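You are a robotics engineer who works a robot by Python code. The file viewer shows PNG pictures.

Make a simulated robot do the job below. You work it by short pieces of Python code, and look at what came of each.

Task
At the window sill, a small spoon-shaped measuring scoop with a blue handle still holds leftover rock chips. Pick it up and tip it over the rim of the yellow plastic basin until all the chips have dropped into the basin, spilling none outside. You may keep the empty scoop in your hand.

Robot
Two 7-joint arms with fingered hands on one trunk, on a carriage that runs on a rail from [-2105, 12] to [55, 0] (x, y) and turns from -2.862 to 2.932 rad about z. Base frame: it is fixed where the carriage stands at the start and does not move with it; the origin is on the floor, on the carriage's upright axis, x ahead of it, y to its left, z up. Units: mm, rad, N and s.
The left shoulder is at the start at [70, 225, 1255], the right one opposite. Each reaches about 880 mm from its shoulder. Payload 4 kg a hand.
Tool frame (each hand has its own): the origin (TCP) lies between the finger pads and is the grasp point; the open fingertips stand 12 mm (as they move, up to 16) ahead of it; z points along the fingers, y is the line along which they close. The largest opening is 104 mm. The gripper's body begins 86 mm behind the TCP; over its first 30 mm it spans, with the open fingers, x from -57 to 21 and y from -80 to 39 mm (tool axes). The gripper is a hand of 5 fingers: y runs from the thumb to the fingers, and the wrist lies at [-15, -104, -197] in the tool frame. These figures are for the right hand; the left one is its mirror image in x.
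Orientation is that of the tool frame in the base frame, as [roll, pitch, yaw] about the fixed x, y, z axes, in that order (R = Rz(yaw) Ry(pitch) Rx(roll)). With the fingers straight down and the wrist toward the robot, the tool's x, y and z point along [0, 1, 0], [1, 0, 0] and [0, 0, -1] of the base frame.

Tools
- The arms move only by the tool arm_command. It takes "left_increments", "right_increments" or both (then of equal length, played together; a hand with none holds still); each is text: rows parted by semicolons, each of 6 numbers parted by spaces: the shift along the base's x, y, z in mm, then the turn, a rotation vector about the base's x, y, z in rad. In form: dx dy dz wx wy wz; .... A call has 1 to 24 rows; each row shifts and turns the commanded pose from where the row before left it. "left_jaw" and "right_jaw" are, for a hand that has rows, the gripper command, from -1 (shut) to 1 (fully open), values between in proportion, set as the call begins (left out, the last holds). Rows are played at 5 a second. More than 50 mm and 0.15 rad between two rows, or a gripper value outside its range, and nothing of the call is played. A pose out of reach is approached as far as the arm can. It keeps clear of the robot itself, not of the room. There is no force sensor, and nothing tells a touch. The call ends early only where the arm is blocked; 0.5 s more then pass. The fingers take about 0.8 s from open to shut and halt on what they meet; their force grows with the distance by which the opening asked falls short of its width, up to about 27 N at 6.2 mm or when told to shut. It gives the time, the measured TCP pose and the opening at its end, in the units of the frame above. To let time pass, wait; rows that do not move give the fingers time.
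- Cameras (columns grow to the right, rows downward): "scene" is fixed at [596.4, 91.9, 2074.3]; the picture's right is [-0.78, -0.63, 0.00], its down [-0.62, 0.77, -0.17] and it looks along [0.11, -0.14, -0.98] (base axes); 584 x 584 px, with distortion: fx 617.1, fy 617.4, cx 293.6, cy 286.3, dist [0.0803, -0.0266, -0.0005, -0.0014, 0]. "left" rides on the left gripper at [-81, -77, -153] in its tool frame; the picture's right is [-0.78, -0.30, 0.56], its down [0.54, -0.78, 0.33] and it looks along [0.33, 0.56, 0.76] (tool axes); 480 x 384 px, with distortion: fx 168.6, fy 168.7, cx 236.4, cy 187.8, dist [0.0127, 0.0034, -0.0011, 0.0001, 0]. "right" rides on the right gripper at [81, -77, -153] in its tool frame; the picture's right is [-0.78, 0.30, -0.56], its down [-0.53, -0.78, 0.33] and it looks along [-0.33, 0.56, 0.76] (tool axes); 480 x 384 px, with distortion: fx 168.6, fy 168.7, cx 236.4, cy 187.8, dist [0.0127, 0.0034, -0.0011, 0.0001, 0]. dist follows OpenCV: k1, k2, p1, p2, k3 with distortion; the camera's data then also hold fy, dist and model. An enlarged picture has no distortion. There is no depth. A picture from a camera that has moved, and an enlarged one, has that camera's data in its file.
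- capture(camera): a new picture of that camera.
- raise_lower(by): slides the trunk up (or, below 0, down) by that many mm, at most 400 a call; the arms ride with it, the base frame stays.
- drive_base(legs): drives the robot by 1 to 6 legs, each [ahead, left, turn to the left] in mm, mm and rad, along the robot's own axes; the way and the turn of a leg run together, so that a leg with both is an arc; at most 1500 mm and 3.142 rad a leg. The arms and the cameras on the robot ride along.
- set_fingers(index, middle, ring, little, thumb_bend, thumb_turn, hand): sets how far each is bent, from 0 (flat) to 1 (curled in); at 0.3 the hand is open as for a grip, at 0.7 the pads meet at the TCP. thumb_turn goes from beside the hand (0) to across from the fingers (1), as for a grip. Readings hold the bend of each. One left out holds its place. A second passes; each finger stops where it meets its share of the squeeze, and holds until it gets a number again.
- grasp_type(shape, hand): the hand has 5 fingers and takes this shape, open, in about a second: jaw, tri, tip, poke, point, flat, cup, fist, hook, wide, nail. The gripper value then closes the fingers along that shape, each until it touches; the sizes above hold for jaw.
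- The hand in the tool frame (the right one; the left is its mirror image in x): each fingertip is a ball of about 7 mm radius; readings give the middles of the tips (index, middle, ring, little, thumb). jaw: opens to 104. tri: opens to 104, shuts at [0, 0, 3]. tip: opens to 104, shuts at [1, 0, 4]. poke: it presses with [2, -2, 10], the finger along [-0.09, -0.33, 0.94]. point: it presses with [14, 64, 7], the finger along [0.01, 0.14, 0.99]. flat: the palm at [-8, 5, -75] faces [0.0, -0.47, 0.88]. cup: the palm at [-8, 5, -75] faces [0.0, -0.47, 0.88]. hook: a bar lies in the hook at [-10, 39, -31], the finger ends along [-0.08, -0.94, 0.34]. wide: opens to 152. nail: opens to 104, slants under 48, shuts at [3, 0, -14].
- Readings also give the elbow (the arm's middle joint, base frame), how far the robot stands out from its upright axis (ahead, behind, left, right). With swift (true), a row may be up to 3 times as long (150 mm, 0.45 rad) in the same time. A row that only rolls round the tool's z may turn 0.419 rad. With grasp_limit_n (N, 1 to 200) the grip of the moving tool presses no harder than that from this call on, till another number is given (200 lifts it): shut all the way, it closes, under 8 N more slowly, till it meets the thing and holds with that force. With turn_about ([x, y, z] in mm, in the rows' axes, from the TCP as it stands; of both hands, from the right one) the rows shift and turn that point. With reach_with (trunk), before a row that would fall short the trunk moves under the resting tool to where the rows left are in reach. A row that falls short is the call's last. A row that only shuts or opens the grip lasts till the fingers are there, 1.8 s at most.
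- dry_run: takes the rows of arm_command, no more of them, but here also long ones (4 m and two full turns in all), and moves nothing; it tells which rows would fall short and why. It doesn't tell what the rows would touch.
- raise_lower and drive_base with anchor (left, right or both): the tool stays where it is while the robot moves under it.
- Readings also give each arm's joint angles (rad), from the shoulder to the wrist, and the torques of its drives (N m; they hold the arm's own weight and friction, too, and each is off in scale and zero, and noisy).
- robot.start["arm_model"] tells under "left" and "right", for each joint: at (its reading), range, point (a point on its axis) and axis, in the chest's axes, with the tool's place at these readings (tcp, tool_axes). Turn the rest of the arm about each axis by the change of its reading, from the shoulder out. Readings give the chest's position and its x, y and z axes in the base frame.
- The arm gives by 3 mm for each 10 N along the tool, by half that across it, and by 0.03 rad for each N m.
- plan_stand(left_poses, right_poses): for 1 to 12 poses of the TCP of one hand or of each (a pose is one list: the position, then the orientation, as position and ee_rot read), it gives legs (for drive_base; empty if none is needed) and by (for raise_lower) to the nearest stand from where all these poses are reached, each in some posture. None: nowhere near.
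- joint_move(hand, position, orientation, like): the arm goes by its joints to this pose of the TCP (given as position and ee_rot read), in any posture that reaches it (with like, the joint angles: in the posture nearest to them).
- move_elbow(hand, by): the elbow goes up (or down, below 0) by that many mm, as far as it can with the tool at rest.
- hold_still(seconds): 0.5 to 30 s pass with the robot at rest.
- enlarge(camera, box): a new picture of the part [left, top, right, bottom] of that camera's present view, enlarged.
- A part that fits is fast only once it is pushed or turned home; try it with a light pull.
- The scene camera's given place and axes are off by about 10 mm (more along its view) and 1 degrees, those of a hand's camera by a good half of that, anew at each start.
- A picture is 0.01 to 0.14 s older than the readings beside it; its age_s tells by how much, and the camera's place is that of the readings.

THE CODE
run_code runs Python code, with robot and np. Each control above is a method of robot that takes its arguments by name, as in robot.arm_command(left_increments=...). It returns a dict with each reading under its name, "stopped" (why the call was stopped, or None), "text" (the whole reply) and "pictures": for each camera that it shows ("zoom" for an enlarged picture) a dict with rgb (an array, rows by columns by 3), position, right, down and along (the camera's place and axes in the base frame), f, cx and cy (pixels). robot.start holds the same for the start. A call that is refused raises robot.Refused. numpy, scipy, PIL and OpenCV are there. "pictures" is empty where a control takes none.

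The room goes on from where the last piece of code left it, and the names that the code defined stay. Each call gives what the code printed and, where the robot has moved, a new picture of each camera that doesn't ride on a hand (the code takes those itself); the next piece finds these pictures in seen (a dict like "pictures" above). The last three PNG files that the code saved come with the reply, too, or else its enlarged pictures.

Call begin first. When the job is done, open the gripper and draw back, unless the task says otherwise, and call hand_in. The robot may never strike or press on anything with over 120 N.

Request:
begin()

```text
The code runs in /workdir/runs/start0.
clock: 0.0
left_position: [445.2, 196.3, 1321.6]
left_ee_rot: [-3.14, 0.0, 1.571]
left_grip_width: 103.5
left_shape: jaw
left_bend: [0.3, 0.3, 0.3, 0.3, 0.3, 0.97]
left_fingertips: [[-6.8, 58.0, 3.2], [10.8, 59.5, 4.4], [27.9, 60.0, 0.6], [42.6, 57.5, -19.0], [0.3, -58.6, 2.1]]
left_joint angles: [2.04, 0.908, -1.203, 2.047, -1.562, 1.822, -2.019]
left_joint torques: [15.88, -3.98, 6.99, -4.01, -0.54, -0.28, -0.06]
left_elbow: [268.7, 478.9, 1362.7]
right_position: [544.2, -207.7, 1385.0]
right_ee_rot: [3.141, 0.001, 1.57]
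right_grip_width: 103.6
right_shape: jaw
right_bend: [0.3, 0.3, 0.3, 0.3, 0.3, 0.97]
right_fingertips: [[5.8, 58.2, 3.4], [-10.5, 59.1, 4.3], [-28.3, 59.3, 0.6], [-42.8, 57.3, -19.2], [0.4, -59.0, 2.0]]
right_joint angles: [1.958, 0.691, -1.072, 1.58, -1.777, 1.897, -2.337]
right_joint torques: [13.88, -2.4, 5.85, -0.3, -0.44, -0.56, -0.13]
right_elbow: [319.9, -426.1, 1366.0]
trunk travel left (down, up): [-750.0, 190.0]
robot x, y, heading: [-0.1, -2.6, 0.002]
stands out: [620.0, 2326.0, 554.0, 508.0]
chest position: [-1.1, 0.5, 1255.0]
chest axes: [[1.0, 0.0, 0.0], [0.0, 1.0, 0.0], [0.0, 0.0, 1.0]]
at 0 s; pictures: scene
```

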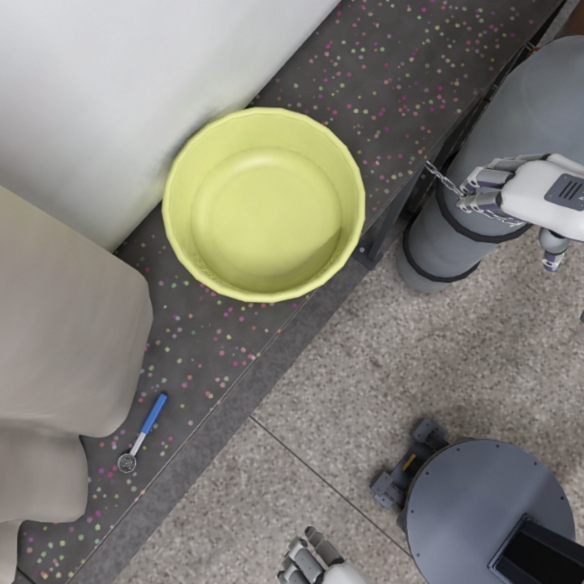

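```python
from PIL import Image
import json
print({k:v for k,v in robot.start.items() if k not in ('pictures','text')})
p=robot.start['pictures']['scene']
print({k:v for k,v in p.items() if k!='rgb'})
z=robot.enlarge(camera='scene',box=[90,380,200,490])
print({k:v for k,v in z['pictures']['zoom'].items() if k!='rgb'}, z['pictures']['zoom']['rgb'].shape)
Image.fromarray(z['pictures']['zoom']['rgb']).save('z.png')
for c in ['left','right']:
    r=robot.capture(camera=c)
    print({k:v for k,v in r['pictures'][c].items() if k!='rgb'})
    Image.fromarray(r['pictures'][c]['rgb']).resize((960,768),Image.LANCZOS).save(c+'.png')
```

```text
{'stopped': None, 'clock': 0.0, 'left_position': [445.2, 196.3, 1321.6], 'left_ee_rot': [-3.14, 0.0, 1.571], 'left_grip_width': 103.5, 'left_shape': 'jaw', 'left_bend': [0.3, 0.3, 0.3, 0.3, 0.3, 0.97], 'left_fingertips': [[-6.8, 58.0, 3.2], [10.8, 59.5, 4.4], [27.9, 60.0, 0.6], [42.6, 57.5, -19.0], [0.3, -58.6, 2.1]], 'left_joint angles': [2.04, 0.908, -1.203, 2.047, -1.562, 1.822, -2.019], 'left_joint torques': [15.88, -3.98, 6.99, -4.01, -0.54, -0.28, -0.06], 'left_elbow': [268.7, 478.9, 1362.7], 'right_position': [544.2, -207.7, 1385.0], 'right_ee_rot': [3.141, 0.001, 1.57], 'right_grip_width': 103.6, 'right_shape': 'jaw', 'right_bend': [0.3, 0.3, 0.3, 0.3, 0.3, 0.97], 'right_fingertips': [[5.8, 58.2, 3.4], [-10.5, 59.1, 4.3], [-28.3, 59.3, 0.6], [-42.8, 57.3, -19.2], [0.4, -59.0, 2.0]], 'right_joint angles': [1.958, 0.691, -1.072, 1.58, -1.777, 1.897, -2.337], 'right_joint torques': [13.88, -2.4, 5.85, -0.3, -0.44, -0.56, -0.13], 'right_elbow': [319.9, -426.1, 1366.0], 'trunk travel left (down, up)': [-750.0, 190.0], 'robot x, y, heading': [-0.1, -2.6, 0.002], 'stands out': [620.0, 2326.0, 554.0, 508.0], 'chest position': [-1.1, 0.5, 1255.0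], 'chest axes': [[1.0, 0.0, 0.0], [0.0, 1.0, 0.0], [0.0, 0.0, 1.0]], 'arm_model': {'left': {'at': [2.03994, 0.90687, -1.20201, 2.04727, -1.5612, 1.8223, -2.01917], 'range': [[-1.15192, 2.96706], [-0.40143, 2.56563], [-2.56563, 2.56563], [0.03491, 2.51327], [-2.86234, 2.86234], [-2.00713, 2.00713], [-3.00197, 3.00197]], 'point': [[70.0, 155.0, 0.0], [70.0, 225.0, 0.0], [126.0, 305.3, 28.4], [266.7, 481.3, 107.8], [299.9, 400.7, 165.1], [340.3, 211.0, 263.7], [373.3, 210.8, 219.8]], 'axis': [[0.0, -1.0, 0.0], [-0.4522, 0.0, 0.8919], [-0.5496, -0.7876, -0.2786], [0.675, -0.2221, -0.7036], [-0.1853, 0.872, -0.453], [0.7206, 0.4341, 0.5407], [-0.601, 0.0021, 0.7992]], 'slides': [False, False, False, False, False, False, False], 'tcp': [444.5, 195.5, 66.4], 'tool_axes': [[0.0007, 1.0, -0.0021], [1.0, -0.0007, -0.001], [-0.001, -0.0021, -1.0]]}, 'right': {'at': [1.95843, 0.69167, -1.07233, 1.58022, -1.77692, 1.89752, -2.33665], 'range': [[-1.15192, 2.96706], [-0.40143, 2.56563], [-2.56563, 2.56563], [0.03491, 2.51327], [-2.86234, 2.86234], [-2.00713, 2.00713], [-3.00197, 3.00197]], 'point': [[70.0, -155.0, 0.0], [70.0, -225.0, 0.0], [142.7, -290.1, 29.7], [319.1, -428.4, 112.1], [367.4, -371.1, 184.7], [439.5, -222.6, 326.5], [472.6, -222.6, 282.6]], 'axis': [[0.0, -1.0, 0.0], [0.378, 0.0, -0.9258], [0.713, -0.6379, 0.2911], [-0.6143, -0.3682, 0.6979], [0.3313, 0.6823, 0.6516], [-0.5753, 0.6935, -0.4337], [0.602, 0.0, -0.7985]], 'slides': [False, False, False, False, False, False, False], 'tcp': [544.0, -207.6, 129.3], 'tool_axes': [[0.0004, 1.0, 0.0003], [1.0, -0.0004, 0.0002], [0.0002, 0.0003, -1.0]]}}}
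{'position': array([ 596.4,   91.9, 2074.3]), 'right': array([-0.7775, -0.6289,  0.    ]), 'down': array([-0.6193,  0.7656, -0.1741]), 'along': array([ 0.1095, -0.1354, -0.9847]), 'f': 617.1, 'cx': 293.6, 'cy': 286.3, 'fy': 617.4, 'dist': array([ 0.0803, -0.0266, -0.0005, -0.0014,  0.    ]), 'model': 'radial', 'age_s': 0.101}
{'position': array([ 596.4,   91.9, 2074.3]), 'right': array([-0.7775, -0.6289,  0.    ]), 'down': array([-0.6193,  0.7656, -0.1741]), 'along': array([ 0.1095, -0.1354, -0.9847]), 'f': 3307.1, 'cx': 1079.4, 'cy': -496.7, 'age_s': 0.101} (584, 584, 3)
{'position': array([ 369.4,  115. , 1473.4]), 'right': array([-0.2957, -0.7783, -0.5539]), 'down': array([-0.7773,  0.5332, -0.334 ]), 'along': array([ 0.5553,  0.3318, -0.7626]), 'f': 168.6, 'cx': 236.4, 'cy': 187.8, 'fy': 168.7, 'dist': array([ 0.0127,  0.0034, -0.0011,  0.0001,  0.    ]), 'model': 'radial', 'age_s': 0.048}
{'position': array([ 468. , -127.1, 1537.8]), 'right': array([ 0.2941, -0.7768,  0.5568]), 'down': array([-0.7769, -0.5337, -0.3341]), 'along': array([ 0.5567, -0.3344, -0.7604]), 'f': 168.6, 'cx': 236.4, 'cy': 187.8, 'fy': 168.7, 'dist': array([ 0.0127,  0.0034, -0.0011,  0.0001,  0.    ]), 'model': 'radial', 'age_s': 0.028}
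at 0 s; pictures: z.png, left.png, right.png
```

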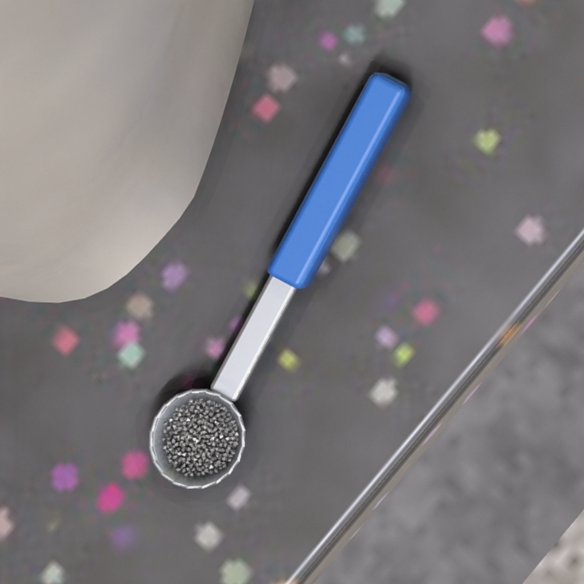

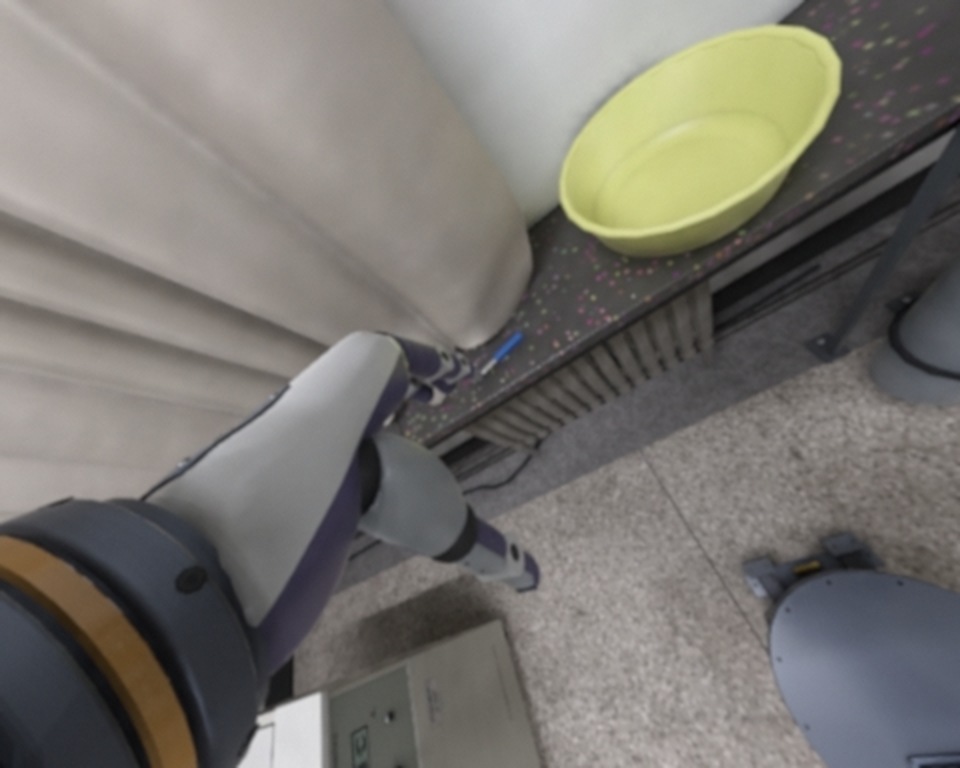

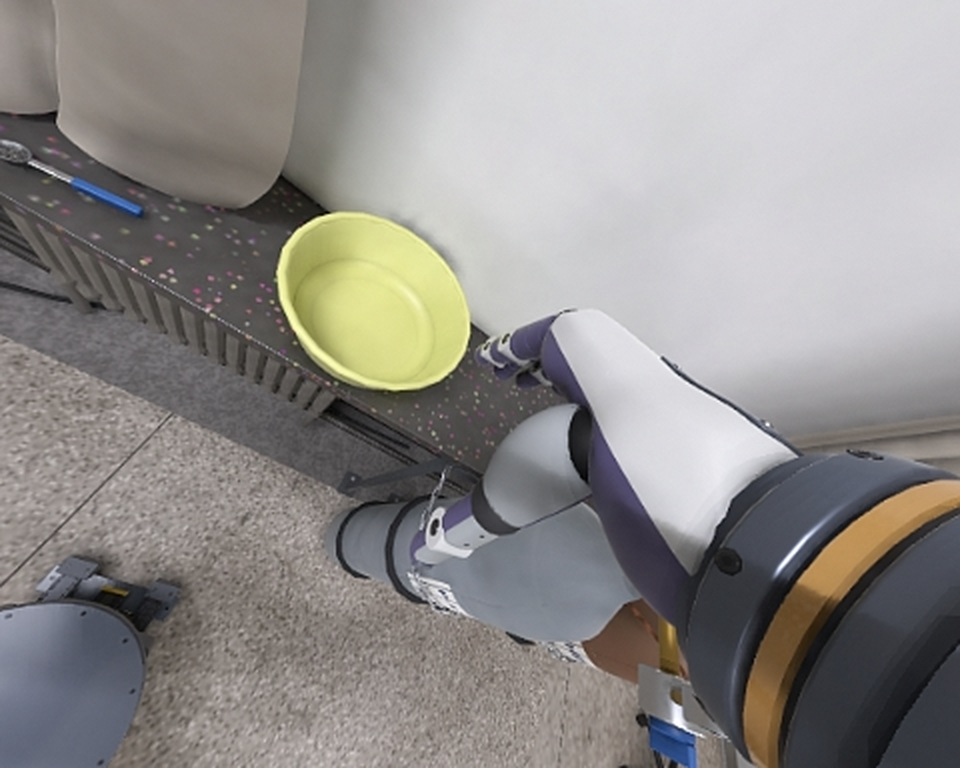

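```python
import cv2
from scipy.spatial.transform import Rotation as Rot
np.set_printoptions(precision=3,suppress=True,linewidth=150)
def ray(p,u,v):
    f=p['f']; fy=p.get('fy',f)
    if 'dist' in p:
        K=np.array([[f,0,p['cx']],[0,fy,p['cy']],[0,0,1]])
        x,y=cv2.undistortPoints(np.array([[[u,v]]],float),K,np.array(p['dist']))[0,0]
    else:
        x=(u-p['cx'])/f;y=(v-p['cy'])/fy
    d=x*np.array(p['right'])+y*np.array(p['down'])+np.array(p['along'])
    return np.array(p['position'],float),d/np.linalg.norm(d)
def proj(p,X):
    X=np.atleast_2d(np.array(X,float))-p['position']
    c=np.stack([X@p['right'],X@p['down'],X@p['along']],1)
    f=p['f']; fy=p.get('fy',f)
    K=np.array([[f,0,p['cx']],[0,fy,p['cy']],[0,0,1]])
    return cv2.projectPoints(c,np.zeros(3),np.zeros(3),K,np.array(p.get('dist',np.zeros(5)),float))[0][:,0]
def tri(rays):
    A=np.zeros((3,3));b=np.zeros(3)
    for o,d in rays:
        M=np.eye(3)-np.outer(d,d);A+=M;b+=M@o
    X=np.linalg.solve(A,b)
    return X,[round(float(np.linalg.norm(np.cross(X-o,d))),1) for o,d in rays]
def onz(p,u,v,z):
    o,d=ray(p,u,v);return o+d*(z-o[2])/d[2]
def zoom(cam,box,name):
    q=robot.enlarge(camera=cam,box=box)['pictures']['zoom']
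    Image.fromarray(q['rgb']).save(name+'.png');return q
zs=z['pictures']['zoom']
zr=zoom('right',[0,50,80,130],'zr')
zl=zoom('left',[215,140,295,220],'zl')
print(zr['rgb'].shape,zl['rgb'].shape)
```

```text
(384, 480, 3) (384, 480, 3)
at 0 s; pictures: zr.png, zl.png
```

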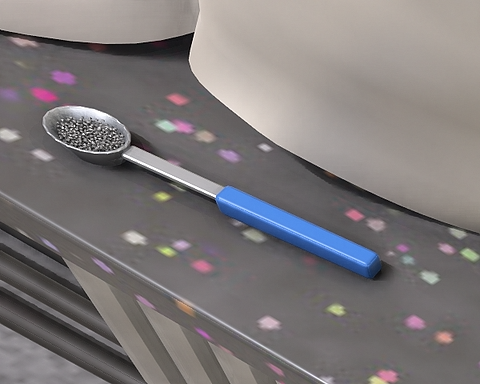

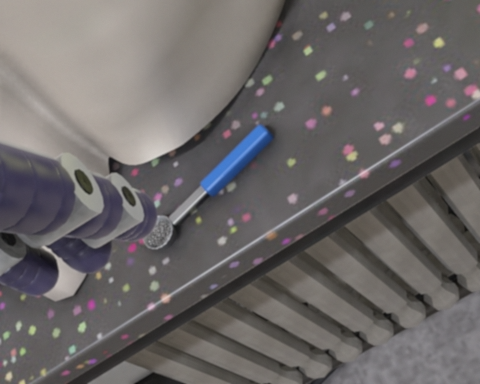

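```python
pts={'hend':((391,80),(375,260),(266,131)),'hjun':((287,279),(223,193),(207,185)),'bowl':((197,438),(87,129),(157,231)),
'shankb':((224,396),(131,151),(172,220))}
for k,(a,b,c) in pts.items():
    print(k,tri([ray(zs,*a),ray(zr,*b),ray(zl,*c)]),tri([ray(zs,*a),ray(zr,*b)]),tri([ray(zl,*c),ray(zr,*b)]))
sp={'red':((426,312),(202,266)),'pink':((530,230),(269,323)),'mag':((110,497),(44,95)),'pur':((65,476),(63,78)),'pink2':((497,31),(415,323)),'yg':((486,140),(336,310)),'wh':((384,391),(134,238)),'red2':((66,341),(177,99))}
for k,(a,b) in sp.items(): print(k,tri([ray(zs,*a),ray(zr,*b)]))
S0=robot.capture(camera='scene')['pictures']['scene']
R0=robot.capture(camera='right')['pictures']['right']
L0=robot.capture(camera='left')['pictures']['left']
```

```text
hend (array([788.534, 226.767, 936.746]), [13.3, 18.2, 11.4]) (array([787.205, 224.784, 955.472]), [14.2, 14.2]) (array([806.88 , 229.807, 916.135]), [12.8, 12.8])
hjun (array([772.93 , 295.354, 938.839]), [15.7, 16.3, 11.8]) (array([773.112, 296.636, 950.066]), [14.7, 14.7]) (array([785.371, 294.917, 926.937]), [11.5, 11.5])
bowl (array([763.156, 354.089, 936.879]), [15.6, 16.1, 11.0]) (array([763.087, 354.596, 947.894]), [14.7, 14.7]) (array([776.624, 356.113, 923.445]), [11.0, 11.0])
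shankb (array([766.145, 338.208, 934.303]), [16.5, 17.3, 11.1]) (array([766.07 , 338.573, 945.969]), [15.7, 15.7]) (array([781.728, 341.107, 918.084]), [11.4, 11.4])
red (array([732.186, 278.123, 936.702]), [14.9, 14.9])
pink (array([722.075, 235.471, 938.561]), [14.8, 14.8])
mag (array([775.328, 390.907, 931.991]), [14.8, 14.8])
pur (array([791.211, 395.256, 932.221]), [14.6, 14.6])
pink2 (array([771.799, 191.704, 942.358]), [13.9, 13.9])
yg (array([751.95 , 222.143, 939.605]), [14.1, 14.1])
wh (array([726.649, 307.07 , 934.541]), [14.9, 14.9])
red2 (array([819.224, 361.389, 935.299]), [14.4, 14.4])
at 0 s; pictures: none, as the robot has not moved
```

```python
for uv in [(112,253),(146,278),(153,310),(140,370),(128,418),(105,436),(80,435),(88,470),(85,515),(60,522),(20,520)]:
    print('curtain',uv,onz(S0,*uv,940))
for uv in [(70,580),(255,358),(425,165),(530,42)]: print('edge',onz(S0,*uv,930))
for uv in [(115,252),(160,203),(250,103),(340,2)]: print('wall',onz(S0,*uv,930))
for uv in [(163,205),(365,205),(264,108),(264,302)]: print('rim',onz(S0,*uv,1030))
a=zoom('scene',[0,230,260,490],'a')
b=zoom('scene',[150,90,380,320],'b')
c=zoom('right',[0,0,250,200],'c')
```

```text
curtain (112, 253) [1026.18  100.31  940.  ]
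curtain (146, 278) [945.93  96.5  940.  ]
curtain (153, 310) [896.26  133.585 940.   ]
curtain (140, 370) [841.928 230.452 940.   ]
curtain (128, 418) [802.01  306.788 940.   ]
curtain (105, 436) [812.693 354.809 940.   ]
curtain (80, 435) [847.995 380.559 940.   ]
curtain (88, 470) [796.695 415.297 940.   ]
curtain (85, 515) [750.064 472.517 940.   ]
curtain (60, 522) [775.573 506.758 940.   ]
curtain (20, 520) [830.772 545.71  940.   ]
edge [699.992 566.78  930.   ]
edge [694.583  83.536 930.   ]
edge [ 675.561 -411.279  930.   ]
edge [ 667.968 -742.092  930.   ]
wall [1026.927   95.417  930.   ]
wall [1024.723  -30.417  930.   ]
wall [1021.016 -296.631  930.   ]
wall [1016.261 -576.43   930.   ]
rim [ 980.888  -20.277 1030.   ]
rim [ 706.134 -243.169 1030.   ]
rim [ 958.383 -271.228 1030.   ]
rim [ 734.743    1.331 1030.   ]
at 0 s; pictures: a.png, b.png, c.png
```

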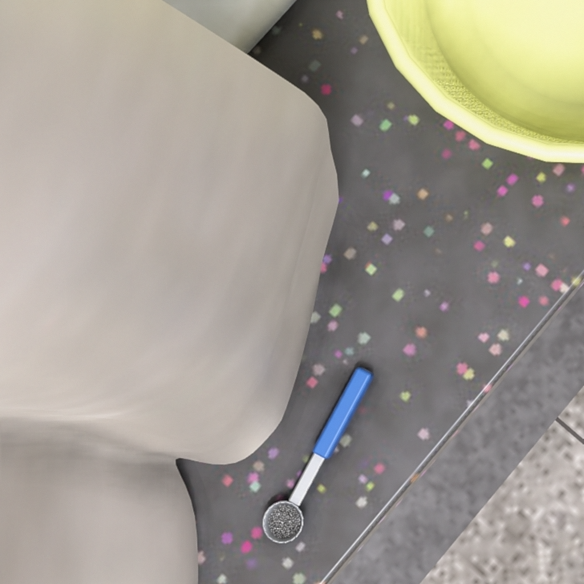

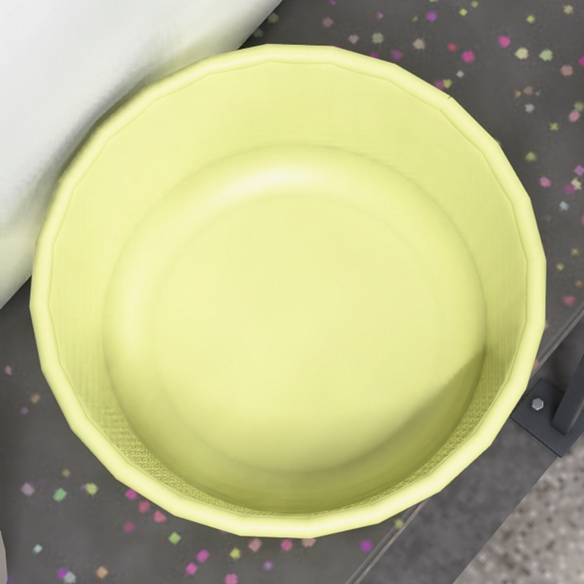

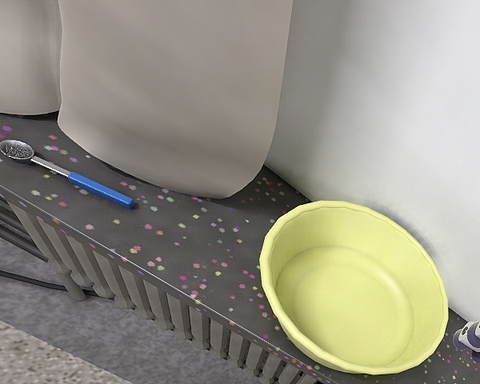

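```python
AM=robot.start['arm_model']
def fk(hand,q):
    m=AM[hand]; R=np.eye(3); t=np.zeros(3); P=[]
    for i in range(7):
        p=np.array(m['point'][i]);a=np.array(m['axis'][i]);a=a/np.linalg.norm(a)
        P.append(R@p+t)
        Ri=Rot.from_rotvec(a*(q[i]-m['at'][i])).as_matrix()
        t=R@(p-Ri@p)+t; R=R@Ri
    return R@np.array(m['tcp'])+t, R@np.array(m['tool_axes']).T, np.array(P)
st=dict(robot.start)
def upd(r):
    global st
    st.update({k:v for k,v in r.items() if k not in('pictures',)})
    if r.get('stopped'): print('STOPPED',r['stopped'])
    return r
def pose(hand): return np.array(st[hand+'_position']),Rot.from_euler('xyz',st[hand+'_ee_rot']).as_matrix()
def show(hand):
    print(hand,st[hand+'_position'],st[hand+'_ee_rot'],'w',st[hand+'_grip_width'],'q',st[hand+'_joint angles'],'elb',st[hand+'_elbow'],'t',st['clock'])
def rows_to(hand,p,R,step=30,ang=0.1,p0=None,R0_=None,nmin=1):
    a,Ra=pose(hand)
    if p0 is not None:a,Ra=p0,R0_
    d=np.array(p,float)-a; w=Rot.from_matrix(R@Ra.T).as_rotvec()
    n=int(max(nmin,np.ceil(np.linalg.norm(d)/step),np.ceil(np.linalg.norm(w)/ang)))
    return [np.r_[d/n,w/n]]*n
def fmt(rows): return '; '.join(' '.join('%.5f'%x for x in r) for r in rows)
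def play(hand,rows,**kw):
    for i in range(0,len(rows),24):
        r=upd(robot.arm_command(**{hand+'_increments':fmt(rows[i:i+24])},**kw))
        if r.get('stopped'): break
    return r
def goto(hand,p,R,step=30,ang=0.1,**kw):
    r=play(hand,rows_to(hand,p,R,step,ang),**kw); show(hand); return r
def cap(cam,name=None,s=2):
    r=upd(robot.capture(camera=cam)); q=r['pictures'][cam]
    if name: Image.fromarray(q['rgb']).resize((q['rgb'].shape[1]*s,q['rgb'].shape[0]*s),Image.LANCZOS).save(name+'.png')
    return q
print('cyl base',onz(S0,435,255,0), 'cyl top?',onz(S0,570,110,1000),onz(S0,570,110,1200))
p,R=pose('left')
Rn=Rot.from_rotvec([0,0,0.7]).as_matrix()@Rot.from_rotvec([0.5,0,0]).as_matrix()@R
rows=rows_to('left',p+[-60,60,0],Rn)
print(robot.dry_run(left_increments=fmt(rows))['text'])
```

```text
cyl base [ 518.205 -583.298    0.   ] cyl top? [ 528.573 -627.274 1000.   ] [ 541.2   -493.387 1200.   ]
every row is in reach
left fingertips at the last pose, as now bent (base frame): [[431.0, 290.0, 1316.0], [422.0, 303.0, 1323.0], [414.0, 313.0, 1335.0], [409.0, 314.0, 1359.0], [338.0, 219.0, 1320.0]]
at 0 s; pictures: scene
```

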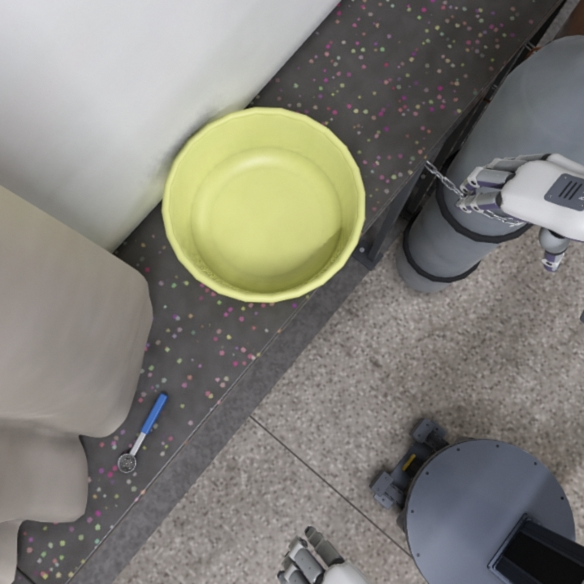

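```python
r=play('left',rows); show('left')
L1=cap('left','left')
print({k:v for k,v in L1.items() if k!='rgb'})
```

```text
left [384.9, 257.0, 1321.6] [-3.141, -0.495, 2.272] w 103.5 q [2.737, 0.6, -2.117, 1.997, -1.255, 2.009, -1.642] elb [194.6, 404.3, 1516.3] t 2.4
{'position': array([ 420.2,   96.9, 1416.5]), 'right': array([ 0.045, -0.512, -0.858]), 'down': array([-0.999, -0.021, -0.04 ]), 'along': array([ 0.002,  0.859, -0.513]), 'f': 168.6, 'cx': 236.4, 'cy': 187.8, 'fy': 168.7, 'dist': array([ 0.013,  0.003, -0.001,  0.   ,  0.   ]), 'model': 'radial', 'age_s': 0.035}
at 2 s; pictures: scene, left.png
```

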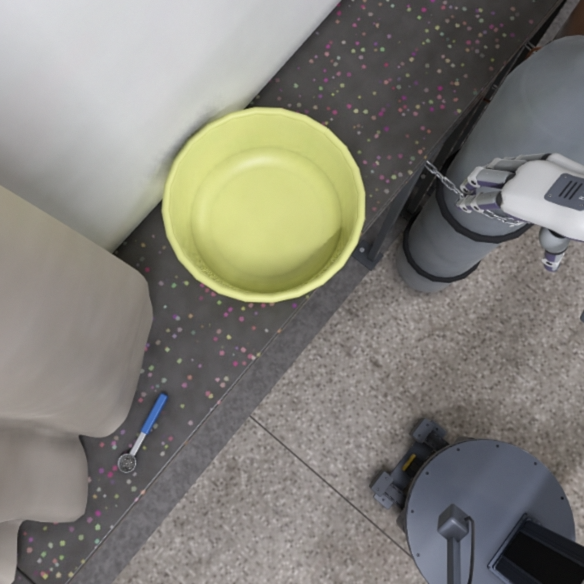

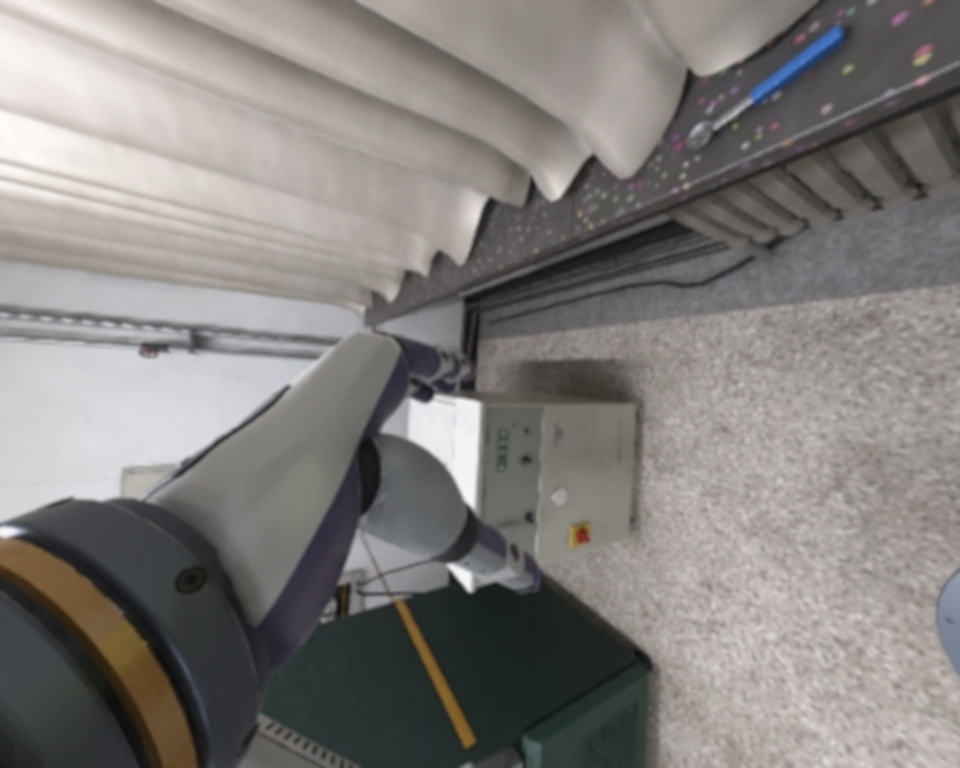

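```python
print(onz(L1,318,203,0),onz(L1,325,330,0))
RD=np.array([[0,1,0],[1,0,0],[0,0,-1.]]).T
goto('left',[400,230,1322],RD)
def jaw(hand,v,n=1,**kw):
    r=upd(robot.arm_command(**{hand+'_increments':'; '.join(['0 0 0 0 0 0']*n),hand+'_jaw':v},**kw))
    print(st[hand+'_shape'],v,'w',st[hand+'_grip_width'],st[hand+'_bend'],st[hand+'_fingertips']); return r
for sh in ['tri','tip','nail','jaw']:
    upd(robot.grasp_type(shape=sh,hand='right'))
    print(sh,st['right_grip_width'],st['right_bend'],st['right_fingertips'])
    for v in [-0.4,-0.75]: jaw('right',v)
```

```text
[ 319.544 1025.211   -0.   ] [-732.777  919.39     0.   ]
left [400.3, 229.8, 1322.5] [3.137, 0.0, 1.569] w 103.5 q [2.656, 1.07, -1.826, 2.161, -1.33, 1.564, -2.08] elb [156.0, 513.5, 1412.1] t 4.6
tri 102.1 [0.31, 0.3, 0.93, 0.93, 0.3, 0.97] [[9.6, 58.2, 3.0], [-9.2, 59.3, 3.7], [-24.5, -7.1, -53.2], [-37.7, -9.1, -55.8], [0.4, -59.0, 2.0]]
tri -0.4 w 30.8 [0.59, 0.59, 0.95, 0.96, 0.58, 1.0] [[8.6, 22.0, 3.8], [-9.7, 22.2, 2.5], [-25.3, -6.2, -56.5], [-36.4, -8.4, -61.7], [-0.1, -21.6, 2.3]]
tri -0.75 w 13.3 [0.65, 0.66, 0.95, 0.96, 0.65, 1.0] [[9.2, 13.7, 4.3], [-8.4, 12.8, 2.9], [-25.6, -7.0, -55.3], [-36.2, -7.8, -61.5], [-0.3, -14.3, 2.0]]
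tip 97.5 [0.3, 0.91, 0.95, 0.96, 0.35, 0.98] [[1.3, 58.6, 2.4], [-8.8, -4.2, -42.2], [-25.6, -7.0, -55.3], [-36.2, -7.8, -61.5], [0.4, -57.7, 2.1]]
tip -0.4 w 31.0 [0.57, 0.93, 0.95, 0.96, 0.57, 1.0] [[-0.3, 23.3, 4.2], [-8.4, -4.3, -46.6], [-25.6, -6.4, -55.7], [-35.4, -7.3, -61.6], [0.2, -22.7, 3.1]]
tip -0.75 w 14.5 [0.68, 0.93, 0.95, 0.96, 0.65, 1.0] [[0.9, 10.4, 3.4], [-8.8, -3.4, -47.1], [-25.0, -7.1, -54.9], [-35.4, -7.3, -61.6], [0.4, -13.5, 2.2]]
nail 91.1 [0.31, 0.93, 0.95, 0.96, 0.34, 0.98] [[0.3, 57.8, 2.2], [-9.0, -4.4, -46.8], [-25.0, -7.1, -54.9], [-36.1, -8.1, -60.5], [-0.3, -57.8, 2.3]]
nail -0.4 w 31.1 [0.7, 0.93, 0.95, 0.96, 0.5, 1.0] [[2.4, 22.3, -12.2], [-9.0, -4.4, -46.8], [-25.0, -7.1, -54.9], [-35.9, -7.9, -62.4], [1.4, -23.7, -14.7]]
nail -0.75 w 12.3 [0.74, 0.94, 0.96, 0.96, 0.5, 1.0] [[3.3, 10.2, -15.1], [-9.7, -4.5, -47.1], [-25.1, -6.4, -56.7], [-35.9, -7.9, -62.4], [3.3, -13.1, -15.8]]
jaw 94.1 [0.32, 0.32, 0.36, 0.42, 0.35, 0.97] [[4.7, 56.7, 2.9], [-11.4, 57.4, 3.5], [-27.6, 52.8, 1.2], [-43.9, 47.1, -14.3], [0.5, -57.9, 2.9]]
jaw -0.4 w 29.8 [0.58, 0.59, 0.58, 0.58, 0.59, 1.0] [[6.1, 22.2, 4.1], [-10.6, 21.5, 3.3], [-27.8, 22.8, -0.5], [-42.7, 24.9, -12.4], [0.2, -22.8, 2.7]]
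jaw -0.75 w 12.1 [0.66, 0.65, 0.65, 0.65, 0.66, 1.0] [[6.3, 12.8, 4.2], [-10.9, 13.0, 4.3], [-27.6, 14.7, 0.5], [-43.3, 15.8, -12.4], [-0.1, -11.9, 2.5]]
at 21 s; pictures: scene
```

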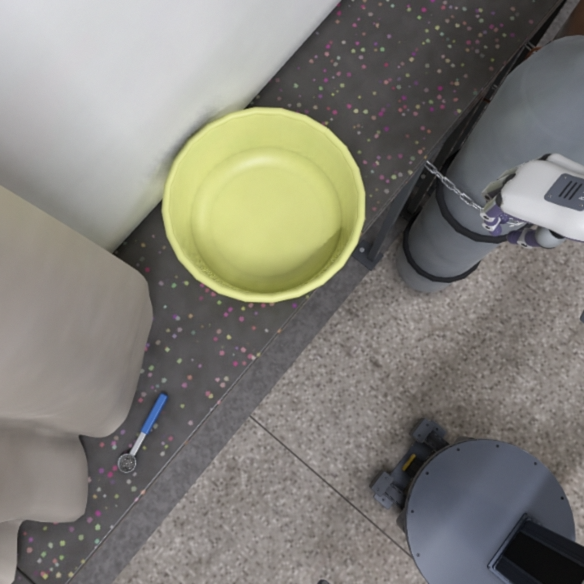

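```python
from scipy.optimize import least_squares
def rv(v): return Rot.from_rotvec(v).as_matrix()
def ik(hand,p,R,chest,psi,q0,wreg=3.0):
    C=rv([0,0,psi]); pc=C.T@(np.array(p)-chest); Rc=C.T@R
    lim=np.array(AM[hand]['range']); mid=lim.mean(1); half=(lim[:,1]-lim[:,0])/2
    def f(q):
        a,Ra,_=fk(hand,q)
        return np.r_[a-pc,300*Rot.from_matrix(Ra@Rc.T).as_rotvec(),wreg*((q-mid)/half)**3,0.5*(q-q0)]
    s=least_squares(f,np.clip(q0,lim[:,0]+1e-3,lim[:,1]-1e-3),bounds=(lim[:,0],lim[:,1]))
    q=s.x; e=np.linalg.norm(f(q)[:6]); P=fk(hand,q)[2]@C.T+chest
    return q,e,np.min(np.minimum(q-lim[:,0],lim[:,1]-q)),P
def grasp_R(yaw,beta,a=0):
    # yaw: direction of the handle (toward bowl) from +y; beta: lean back to the robot; a: lean to handle end
    return rv([0,0,yaw])@rv([a,0,0])@rv([0,-beta,0])@RD
Rg=grasp_R(0.2,0.4); print(Rg)
q0=np.array(st['right_joint angles'])
for psi in [0.3,0.5,0.7]:
  for zc in [1255,1350,1440]:
    ch=np.array([50,0,zc])
    q,e,m,P=ik('right',[781,258,932],Rg,ch,psi,q0)
    print(psi,zc,q,round(e,1),round(m,2),'elb',P[3].round(),'wr',P[5].round())
```

```text
[[-0.199  0.903  0.382]
 [ 0.98   0.183  0.077]
 [ 0.     0.389 -0.921]]
0.3 1255 [ 1.426 -0.059 -2.003  0.851 -2.608  0.895 -1.442] 0.0 0.25 elb [ 491.  -59. 1198.] wr [ 614.  209. 1073.]
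0.3 1350 [ 1.211 -0.217 -2.101  0.457 -2.665  0.694 -1.383] 0.1 0.18 elb [ 447.  -18. 1225.] wr [ 614.  209. 1073.]
0.3 1440 [ 1.006 -0.326 -2.259  0.125 -2.695  0.496 -1.267] 32.6 0.08 elb [ 396.    1. 1259.] wr [ 596.  185. 1089.]
0.5 1255 [ 1.483  0.267 -2.027  1.167 -2.669  1.032 -1.3  ] 0.0 0.19 elb [ 544.  -69. 1217.] wr [ 614.  209. 1073.]
0.5 1350 [ 1.314  0.153 -2.11   0.915 -2.759  0.904 -1.173] 0.1 0.1 elb [ 521.  -39. 1254.] wr [ 614.  209. 1073.]
0.5 1440 [ 1.076 -0.064 -2.222  0.384 -2.751  0.653 -1.114] 0.1 0.11 elb [ 458.    9. 1269.] wr [ 614.  209. 1073.]
0.7 1255 [ 1.483  0.592 -1.998  1.408 -2.745  1.144 -1.241] 0.0 0.12 elb [ 583.  -74. 1221.] wr [ 614.  209. 1073.]
0.7 1350 [ 1.337  0.474 -2.093  1.192 -2.834  1.032 -1.073] 0.1 0.03 elb [ 568.  -41. 1269.] wr [ 614.  209. 1073.]
0.7 1440 [ 1.173  0.304 -2.203  0.852 -2.862  0.875 -0.921] 0.1 0.0 elb [ 533.   -0. 1302.] wr [ 614.  209. 1073.]
at 21 s; pictures: none, as the robot has not moved
```

```python
def pour_R(Rg,tau,phi,az):
    # Rg grasp orientation (scoop level). tilt by tau toward direction phi from the handle axis toward the finger side; wrist azimuth az
    h=Rg[:,0].copy();h[2]=0;h/=np.linalg.norm(h); f=np.cross(h,[0,0,1.])
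    d=np.cos(phi)*h+np.sin(phi)*f
    R=rv(np.cross([0,0,1.],d)*tau)@Rg
    w=-(R@np.array([-15,-104,-197.]))
    return rv([0,0,az-np.arctan2(w[1],w[0])])@R
Rg=grasp_R(0.2,0.4)
bowl_t=Rg.T@(90*Rg[:,0])
for psi,zc in [(0.5,1255),(0.4,1300)]:
  ch=np.array([50,0,zc])
  q,e,m,P=ik('right',[781,258,932],Rg,ch,psi,np.array([1.48,.27,-2.03,1.17,.47,-1.03,1.84]))
  print('grasp',q,round(e,1),round(m,2),'elb',P[3].round(),'wr',P[5].round())
  for tau in np.radians([0,20,40,60,80,100,120,135,150]):
    R=pour_R(Rg,tau,np.radians(45),0.1)
    p=np.array([845,-135,1090])-R@bowl_t
    q,e,m,P=ik('right',p,R,ch,psi,q)
    print(round(np.degrees(tau)),q,round(e,1),round(m,2),'tcp',p.round(),'elb',P[3].round(),'wr',P[5].round(),'cam',(p+R@[81,-77,-153]).round())
```

```text
grasp [ 1.094  0.303 -1.309  1.167  0.083 -1.143  1.41 ] 0.0 0.7 elb [ 519.  -95. 1108.] wr [ 614.  209. 1073.]
0 [ 0.975  1.484 -1.003  1.719  0.663 -0.841  1.059] 0.0 0.79 tcp [ 846. -225. 1090.] elb [ 420. -439. 1238.] wr [ 673. -242. 1231.] cam [ 715. -146. 1201.]
20 [ 1.219  1.288 -1.01   1.436  1.01  -1.069  0.259] 0.0 0.94 tcp [ 872. -218. 1112.] elb [ 468. -395. 1227.] wr [ 737. -232. 1290.] cam [ 743. -142. 1228.]
40 [ 1.458  1.058 -1.139  1.106  1.183 -1.185 -0.525] 0.0 0.82 tcp [ 909. -184. 1131.] elb [ 517. -329. 1243.] wr [ 797. -195. 1324.] cam [ 759. -139. 1238.]
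60 [ 1.507  0.984 -1.204  1.137  1.224 -1.187 -1.091] 0.0 0.82 tcp [ 916. -128. 1145.] elb [ 529. -306. 1249.] wr [ 792. -141. 1331.] cam [ 747. -141. 1231.]
80 [ 1.427  1.07  -1.202  1.456  1.055 -1.101 -1.274] 0.0 0.91 tcp [ 893.  -92. 1153.] elb [ 515. -332. 1236.] wr [ 733. -108. 1308.] cam [ 719. -146. 1206.]
100 [ 1.244  1.153 -1.139  1.74   0.689 -1.003 -1.255] 0.0 0.77 tcp [ 866.  -74. 1153.] elb [ 496. -359. 1213.] wr [ 670.  -94. 1259.] cam [ 693. -149. 1168.]
120 [ 0.974  1.171 -1.039  1.895  0.167 -0.949 -1.147] 0.0 0.62 tcp [ 843.  -64. 1145.] elb [ 479. -371. 1180.] wr [ 625.  -86. 1190.] cam [ 677. -152. 1120.]
135 [ 0.732  1.114 -0.921  1.901 -0.273 -0.935 -1.085] 0.0 0.61 tcp [ 830.  -59. 1135.] elb [ 466. -369. 1141.] wr [ 608.  -81. 1129.] cam [ 675. -153. 1081.]
150 [ 0.519  0.991 -0.781  1.808 -0.724 -0.899 -1.047] 0.0 0.71 tcp [ 822.  -54. 1122.] elb [ 449. -354. 1090.] wr [ 607.  -76. 1066.] cam [ 681. -153. 1043.]
grasp [ 1.072  0.1   -1.358  0.909  0.021 -0.987  1.442] 0.0 0.5 elb [ 485.  -76. 1141.] wr [ 614.  209. 1073.]
0 [ 0.951  1.277 -1.008  1.637  0.545 -0.831  1.058] 0.0 0.88 tcp [ 846. -225. 1090.] elb [ 419. -437. 1242.] wr [ 673. -242. 1231.] cam [ 715. -146. 1201.]
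20 [ 1.183  1.111 -1.031  1.364  0.929 -1.009  0.27 ] 0.0 1.0 tcp [ 872. -218. 1112.] elb [ 463. -392. 1247.] wr [ 737. -232. 1290.] cam [ 743. -142. 1228.]
40 [ 1.381  0.884 -1.107  1.02   1.129 -1.112 -0.541] 0.0 0.89 tcp [ 909. -184. 1131.] elb [ 509. -323. 1266.] wr [ 797. -195. 1324.] cam [ 759. -139. 1238.]
60 [ 1.421  0.811 -1.163  1.047  1.167 -1.117 -1.114] 0.0 0.89 tcp [ 916. -128. 1145.] elb [ 520. -300. 1271.] wr [ 792. -141. 1331.] cam [ 747. -141. 1231.]
80 [ 1.342  0.899 -1.182  1.374  0.981 -1.036 -1.279] 0.0 0.97 tcp [ 893.  -92. 1153.] elb [ 506. -328. 1256.] wr [ 733. -108. 1308.] cam [ 719. -146. 1206.]
100 [ 1.169  0.972 -1.134  1.649  0.586 -0.952 -1.255] 0.0 0.86 tcp [ 866.  -74. 1153.] elb [ 486. -354. 1227.] wr [ 670.  -94. 1259.] cam [ 693. -149. 1168.]
120 [ 0.916  0.97  -1.036  1.779  0.054 -0.898 -1.174] 0.0 0.73 tcp [ 843.  -64. 1145.] elb [ 464. -363. 1183.] wr [ 625.  -86. 1190.] cam [ 677. -152. 1120.]
135 [ 0.705  0.902 -0.925  1.763 -0.394 -0.854 -1.119] 0.0 0.75 tcp [ 830.  -59. 1135.] elb [ 444. -357. 1138.] wr [ 608.  -81. 1129.] cam [ 675. -153. 1081.]
150 [ 0.548  0.787 -0.825  1.644 -0.88  -0.8   -1.014] 0.0 0.87 tcp [ 822.  -54. 1122.] elb [ 423. -337. 1093.] wr [ 607.  -76. 1066.] cam [ 681. -153. 1043.]
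at 21 s; pictures: none, as the robot has not moved
```

```python
upd(robot.grasp_type(shape='tri',hand='right'))
jaw('right',-0.35)
r=upd(robot.drive_base(legs=[[45,0,0],[0,0,0.45]]))
print(st['robot x, y, heading'],st['chest position'],st['chest axes']); show('right'); show('left')
R1=cap('right','right')
```

```text
tri -0.35 w 33.4 [0.57, 0.57, 0.95, 0.96, 0.58, 1.0] [[8.4, 24.1, 3.5], [-9.2, 24.2, 3.8], [-24.9, -6.3, -54.7], [-36.2, -8.5, -61.3], [0.4, -23.9, 2.8]]
[45.7, -0.7, 0.444] [44.8, -1.3, 1254.4] [[0.9031, 0.4295, 0.0002], [-0.4295, 0.9031, 0.0003], [0.0, -0.0003, 1.0]]
right [624.7, 46.3, 1383.9] [3.14, 0.0, 2.013] w 34.4 q [1.958, 0.691, -1.072, 1.58, -1.777, 1.897, -2.337] elb [516.7, -248.8, 1367.3] t 27.1
left [307.5, 378.2, 1321.5] [3.136, 0.001, 2.016] w 103.5 q [2.656, 1.07, -1.826, 2.161, -1.328, 1.566, -2.077] elb [-32.1, 534.1, 1412.0] t 27.1
at 27 s; pictures: scene, right.png
```

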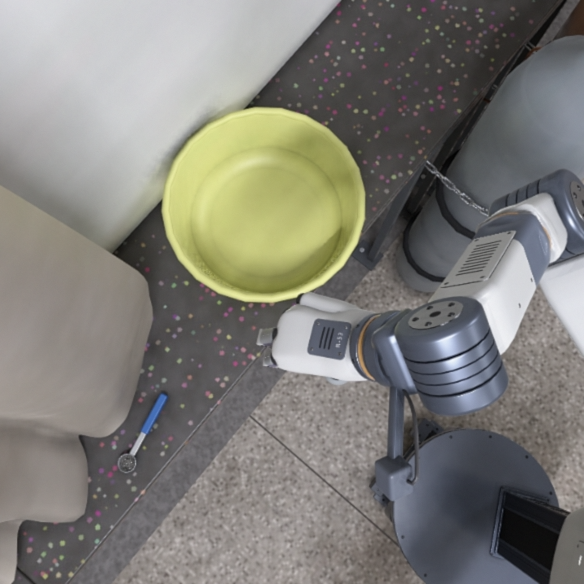

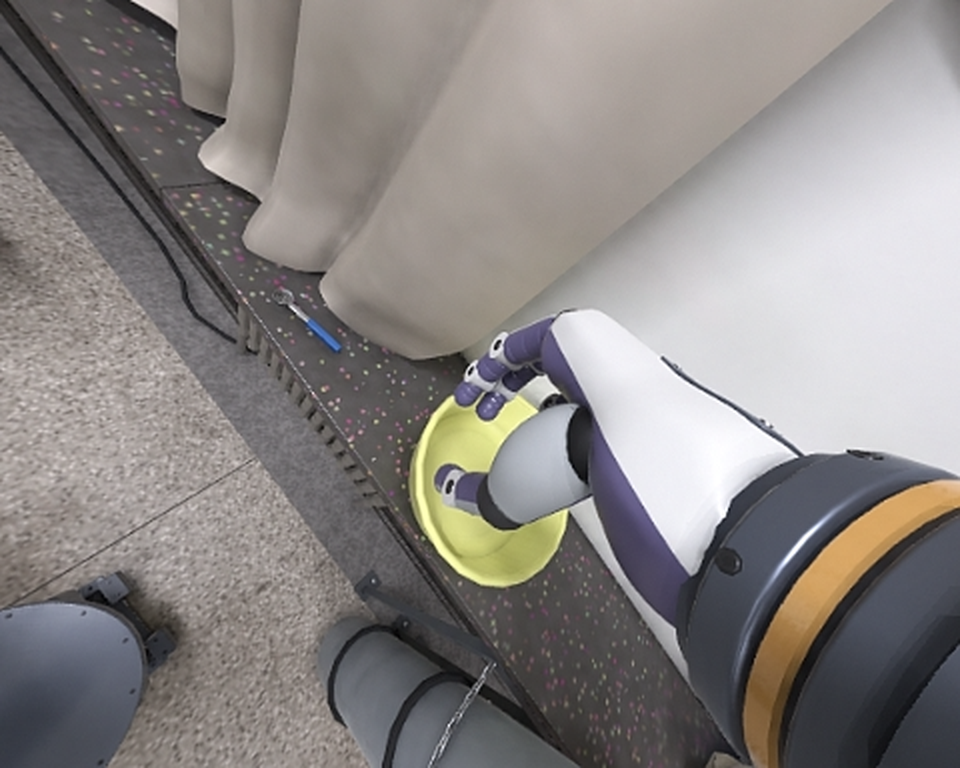

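```python
views=[('R0',R0,np.array([544.2,-207.7,1385.0]),Rot.from_euler('xyz',[3.141,0.001,1.57]).as_matrix())]
zR1=zoom('right',[120,120,210,192],'zR1')
ch=np.array(st['chest position']); psi=np.arctan2(st['chest axes'][0][1],st['chest axes'][0][0])
qn=np.array(st['right_joint angles'])
pt=[620,100,1200]; Rt=grasp_R(0.35,0.45)
qf,e,m,P=ik('right',pt,Rt,ch,psi,np.array([1.1,.5,-1.3,1.5,.1,-1.1,1.4]))
print(qf,e,m)
C=rv([0,0,psi])
for s in np.linspace(0,1,11):
    a,Ra,P=fk('right',qn+(qf-qn)*s); a=C@a+ch;Ra=C@Ra;P=P@C.T+ch
    print(round(s,1),a.round(),'cam',(a+Ra@[81,-77,-153]).round(),'wr',P[5].round(),'elb',P[3].round())
```

```text
[ 1.798  0.837 -1.552  2.22   0.715 -1.52   1.481] 0.03261416763306527 0.2936829315288594
0.0 [ 625.   45. 1384.] cam [ 521.   85. 1537.] wr [ 537.  -13. 1581.] elb [ 517. -251. 1366.]
0.1 [ 574.  133. 1384.] cam [ 511.  105. 1561.] wr [ 532.   -2. 1558.] elb [ 518. -254. 1361.]
0.2 [ 509.  194. 1410.] cam [ 520.  107. 1579.] wr [ 527.    8. 1534.] elb [ 519. -258. 1355.]
0.3 [ 461.  226. 1457.] cam [ 549.  102. 1570.] wr [ 521.   17. 1509.] elb [ 520. -262. 1349.]
0.4 [ 451.  237. 1506.] cam [ 580.   99. 1526.] wr [ 515.   23. 1483.] elb [ 521. -265. 1343.]
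0.5 [ 481.  237. 1534.] cam [ 588.  102. 1454.] wr [ 507.   28. 1457.] elb [ 521. -269. 1338.]
0.6 [ 536.  232. 1522.] cam [ 560.  107. 1382.] wr [ 499.   31. 1431.] elb [ 521. -273. 1332.]
0.7 [ 591.  222. 1469.] cam [ 511.  113. 1335.] wr [ 490.   32. 1405.] elb [ 521. -277. 1326.]
0.8 [ 627.  199. 1385.] cam [ 468.  121. 1319.] wr [ 480.   31. 1380.] elb [ 521. -281. 1321.]
0.9 [ 637.  160. 1289.] cam [ 452.  129. 1317.] wr [ 468.   29. 1356.] elb [ 521. -285. 1315.]
1.0 [ 620.  100. 1200.] cam [ 465.  129. 1304.] wr [ 456.   24. 1332.] elb [ 521. -289. 1310.]
at 27 s; pictures: zR1.png
```

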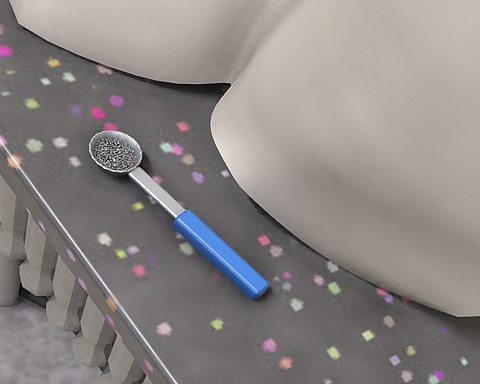

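```python
try:
    r=upd(robot.joint_move(hand='right',position=pt,orientation=list(Rot.from_matrix(Rt).as_euler('xyz')),like=list(map(float,qf))))
    show('right')
    R2=cap('right','right')
    print(proj(R2,[[788,227,937],[763,354,937]]))
except robot.Refused as e: print('refused',e)
```

```text
right [619.2, 100.5, 1200.2] [2.687, -0.003, 1.921] w 34.4 q [1.726, 0.841, -1.48, 2.225, 0.686, -1.546, 1.449] elb [521.8, -286.2, 1291.4] t 32.1
[[158.149 210.45 ]
 [113.202 180.038]]
at 32 s; pictures: scene, right.png
```

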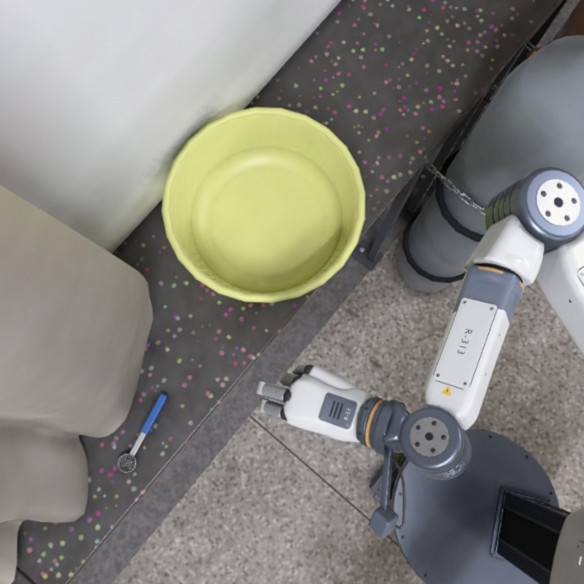

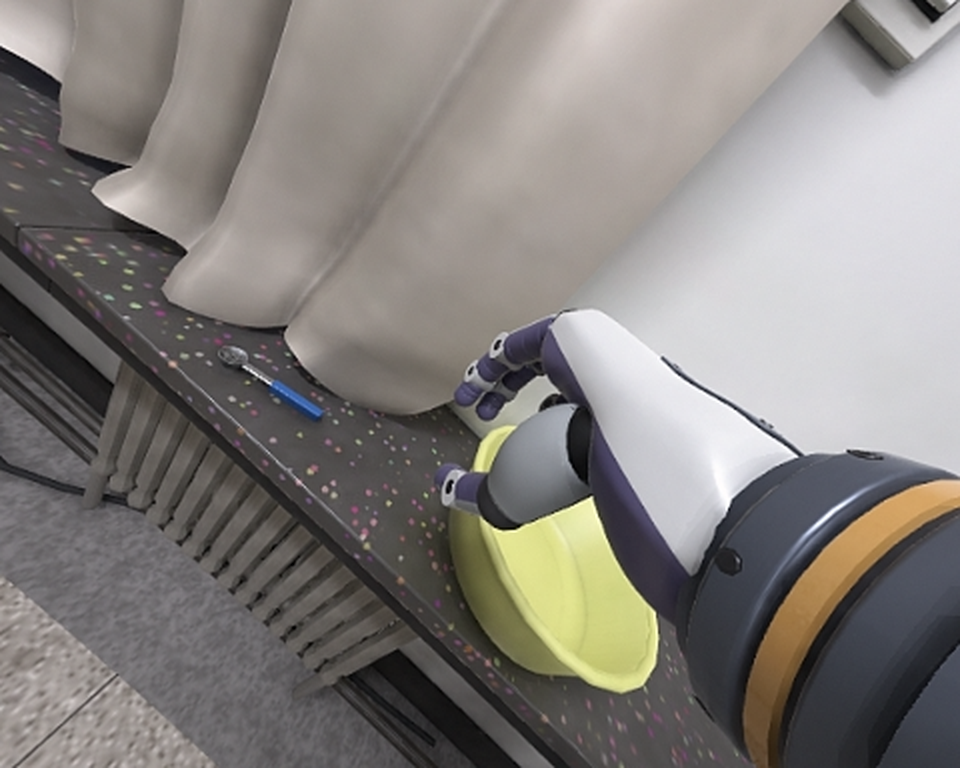

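```python
def zoom_at(cam,full,X,half,name=None):
    u,v=proj(full,X)[0]; d=(np.array(X)-full['position'])@full['along']
    H,W=full['rgb'].shape[:2]
    hw=full['f']*half/d; hh=hw*H/W
    box=[int(max(0,u-hw)),int(max(0,v-hh)),int(min(W,u+hw)),int(min(H,v+hh))]
    q=robot.enlarge(camera=cam,box=box)['pictures']['zoom']
    if name: Image.fromarray(q['rgb']).save(name+'.png')
    return q
XC=np.array([770,280,930.])
V=[zr,zR1,zoom_at('right',R2,XC,140)]; F=[R0,R1,R2]
for p_,R_ in [([670,130,1090],grasp_R(0.8,0.3)),([690,230,1050],grasp_R(0.3,0.4)),([680,330,1070],grasp_R(0.05,0.35)),([690,260,1020],grasp_R(0.35,0.8))]:
    rows=rows_to('right',p_,R_)
    t=robot.dry_run(right_increments=fmt(rows))['text']
    if not t.startswith('every row'): print(t); continue
    goto('right',p_,R_)
    f_=cap('right'); F.append(f_); V.append(zoom_at('right',f_,XC,130))
im=np.vstack([np.hstack([V[3]['rgb'],V[4]['rgb']]),np.hstack([V[5]['rgb'],V[-1]['rgb']])])
Image.fromarray(im).save('v.png')
```

```text
right [670.7, 128.5, 1091.2] [2.84, 0.007, 2.369] w 34.4 q [1.58, 0.916, -1.602, 1.934, 0.845, -0.86, 0.944] elb [518.3, -307.4, 1253.9] t 33.8
right [689.3, 230.8, 1049.1] [2.752, -0.005, 1.868] w 34.4 q [1.436, 0.443, -1.592, 1.663, 0.407, -1.363, 1.529] elb [543.9, -152.4, 1215.4] t 35.6
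right [681.1, 330.8, 1069.8] [2.79, 0.001, 1.625] w 34.4 q [1.47, 0.012, -1.538, 1.164, 0.466, -1.541, 1.564] elb [501.2, -13.1, 1222.5] t 37.5
right [689.1, 260.6, 1019.8] [2.335, -0.001, 1.925] w 34.4 q [1.367, 0.358, -1.833, 1.625, -0.154, -1.391, 1.871] elb [534.3, -127.9, 1180.1] t 39.1
at 39 s; pictures: scene, v.png
```

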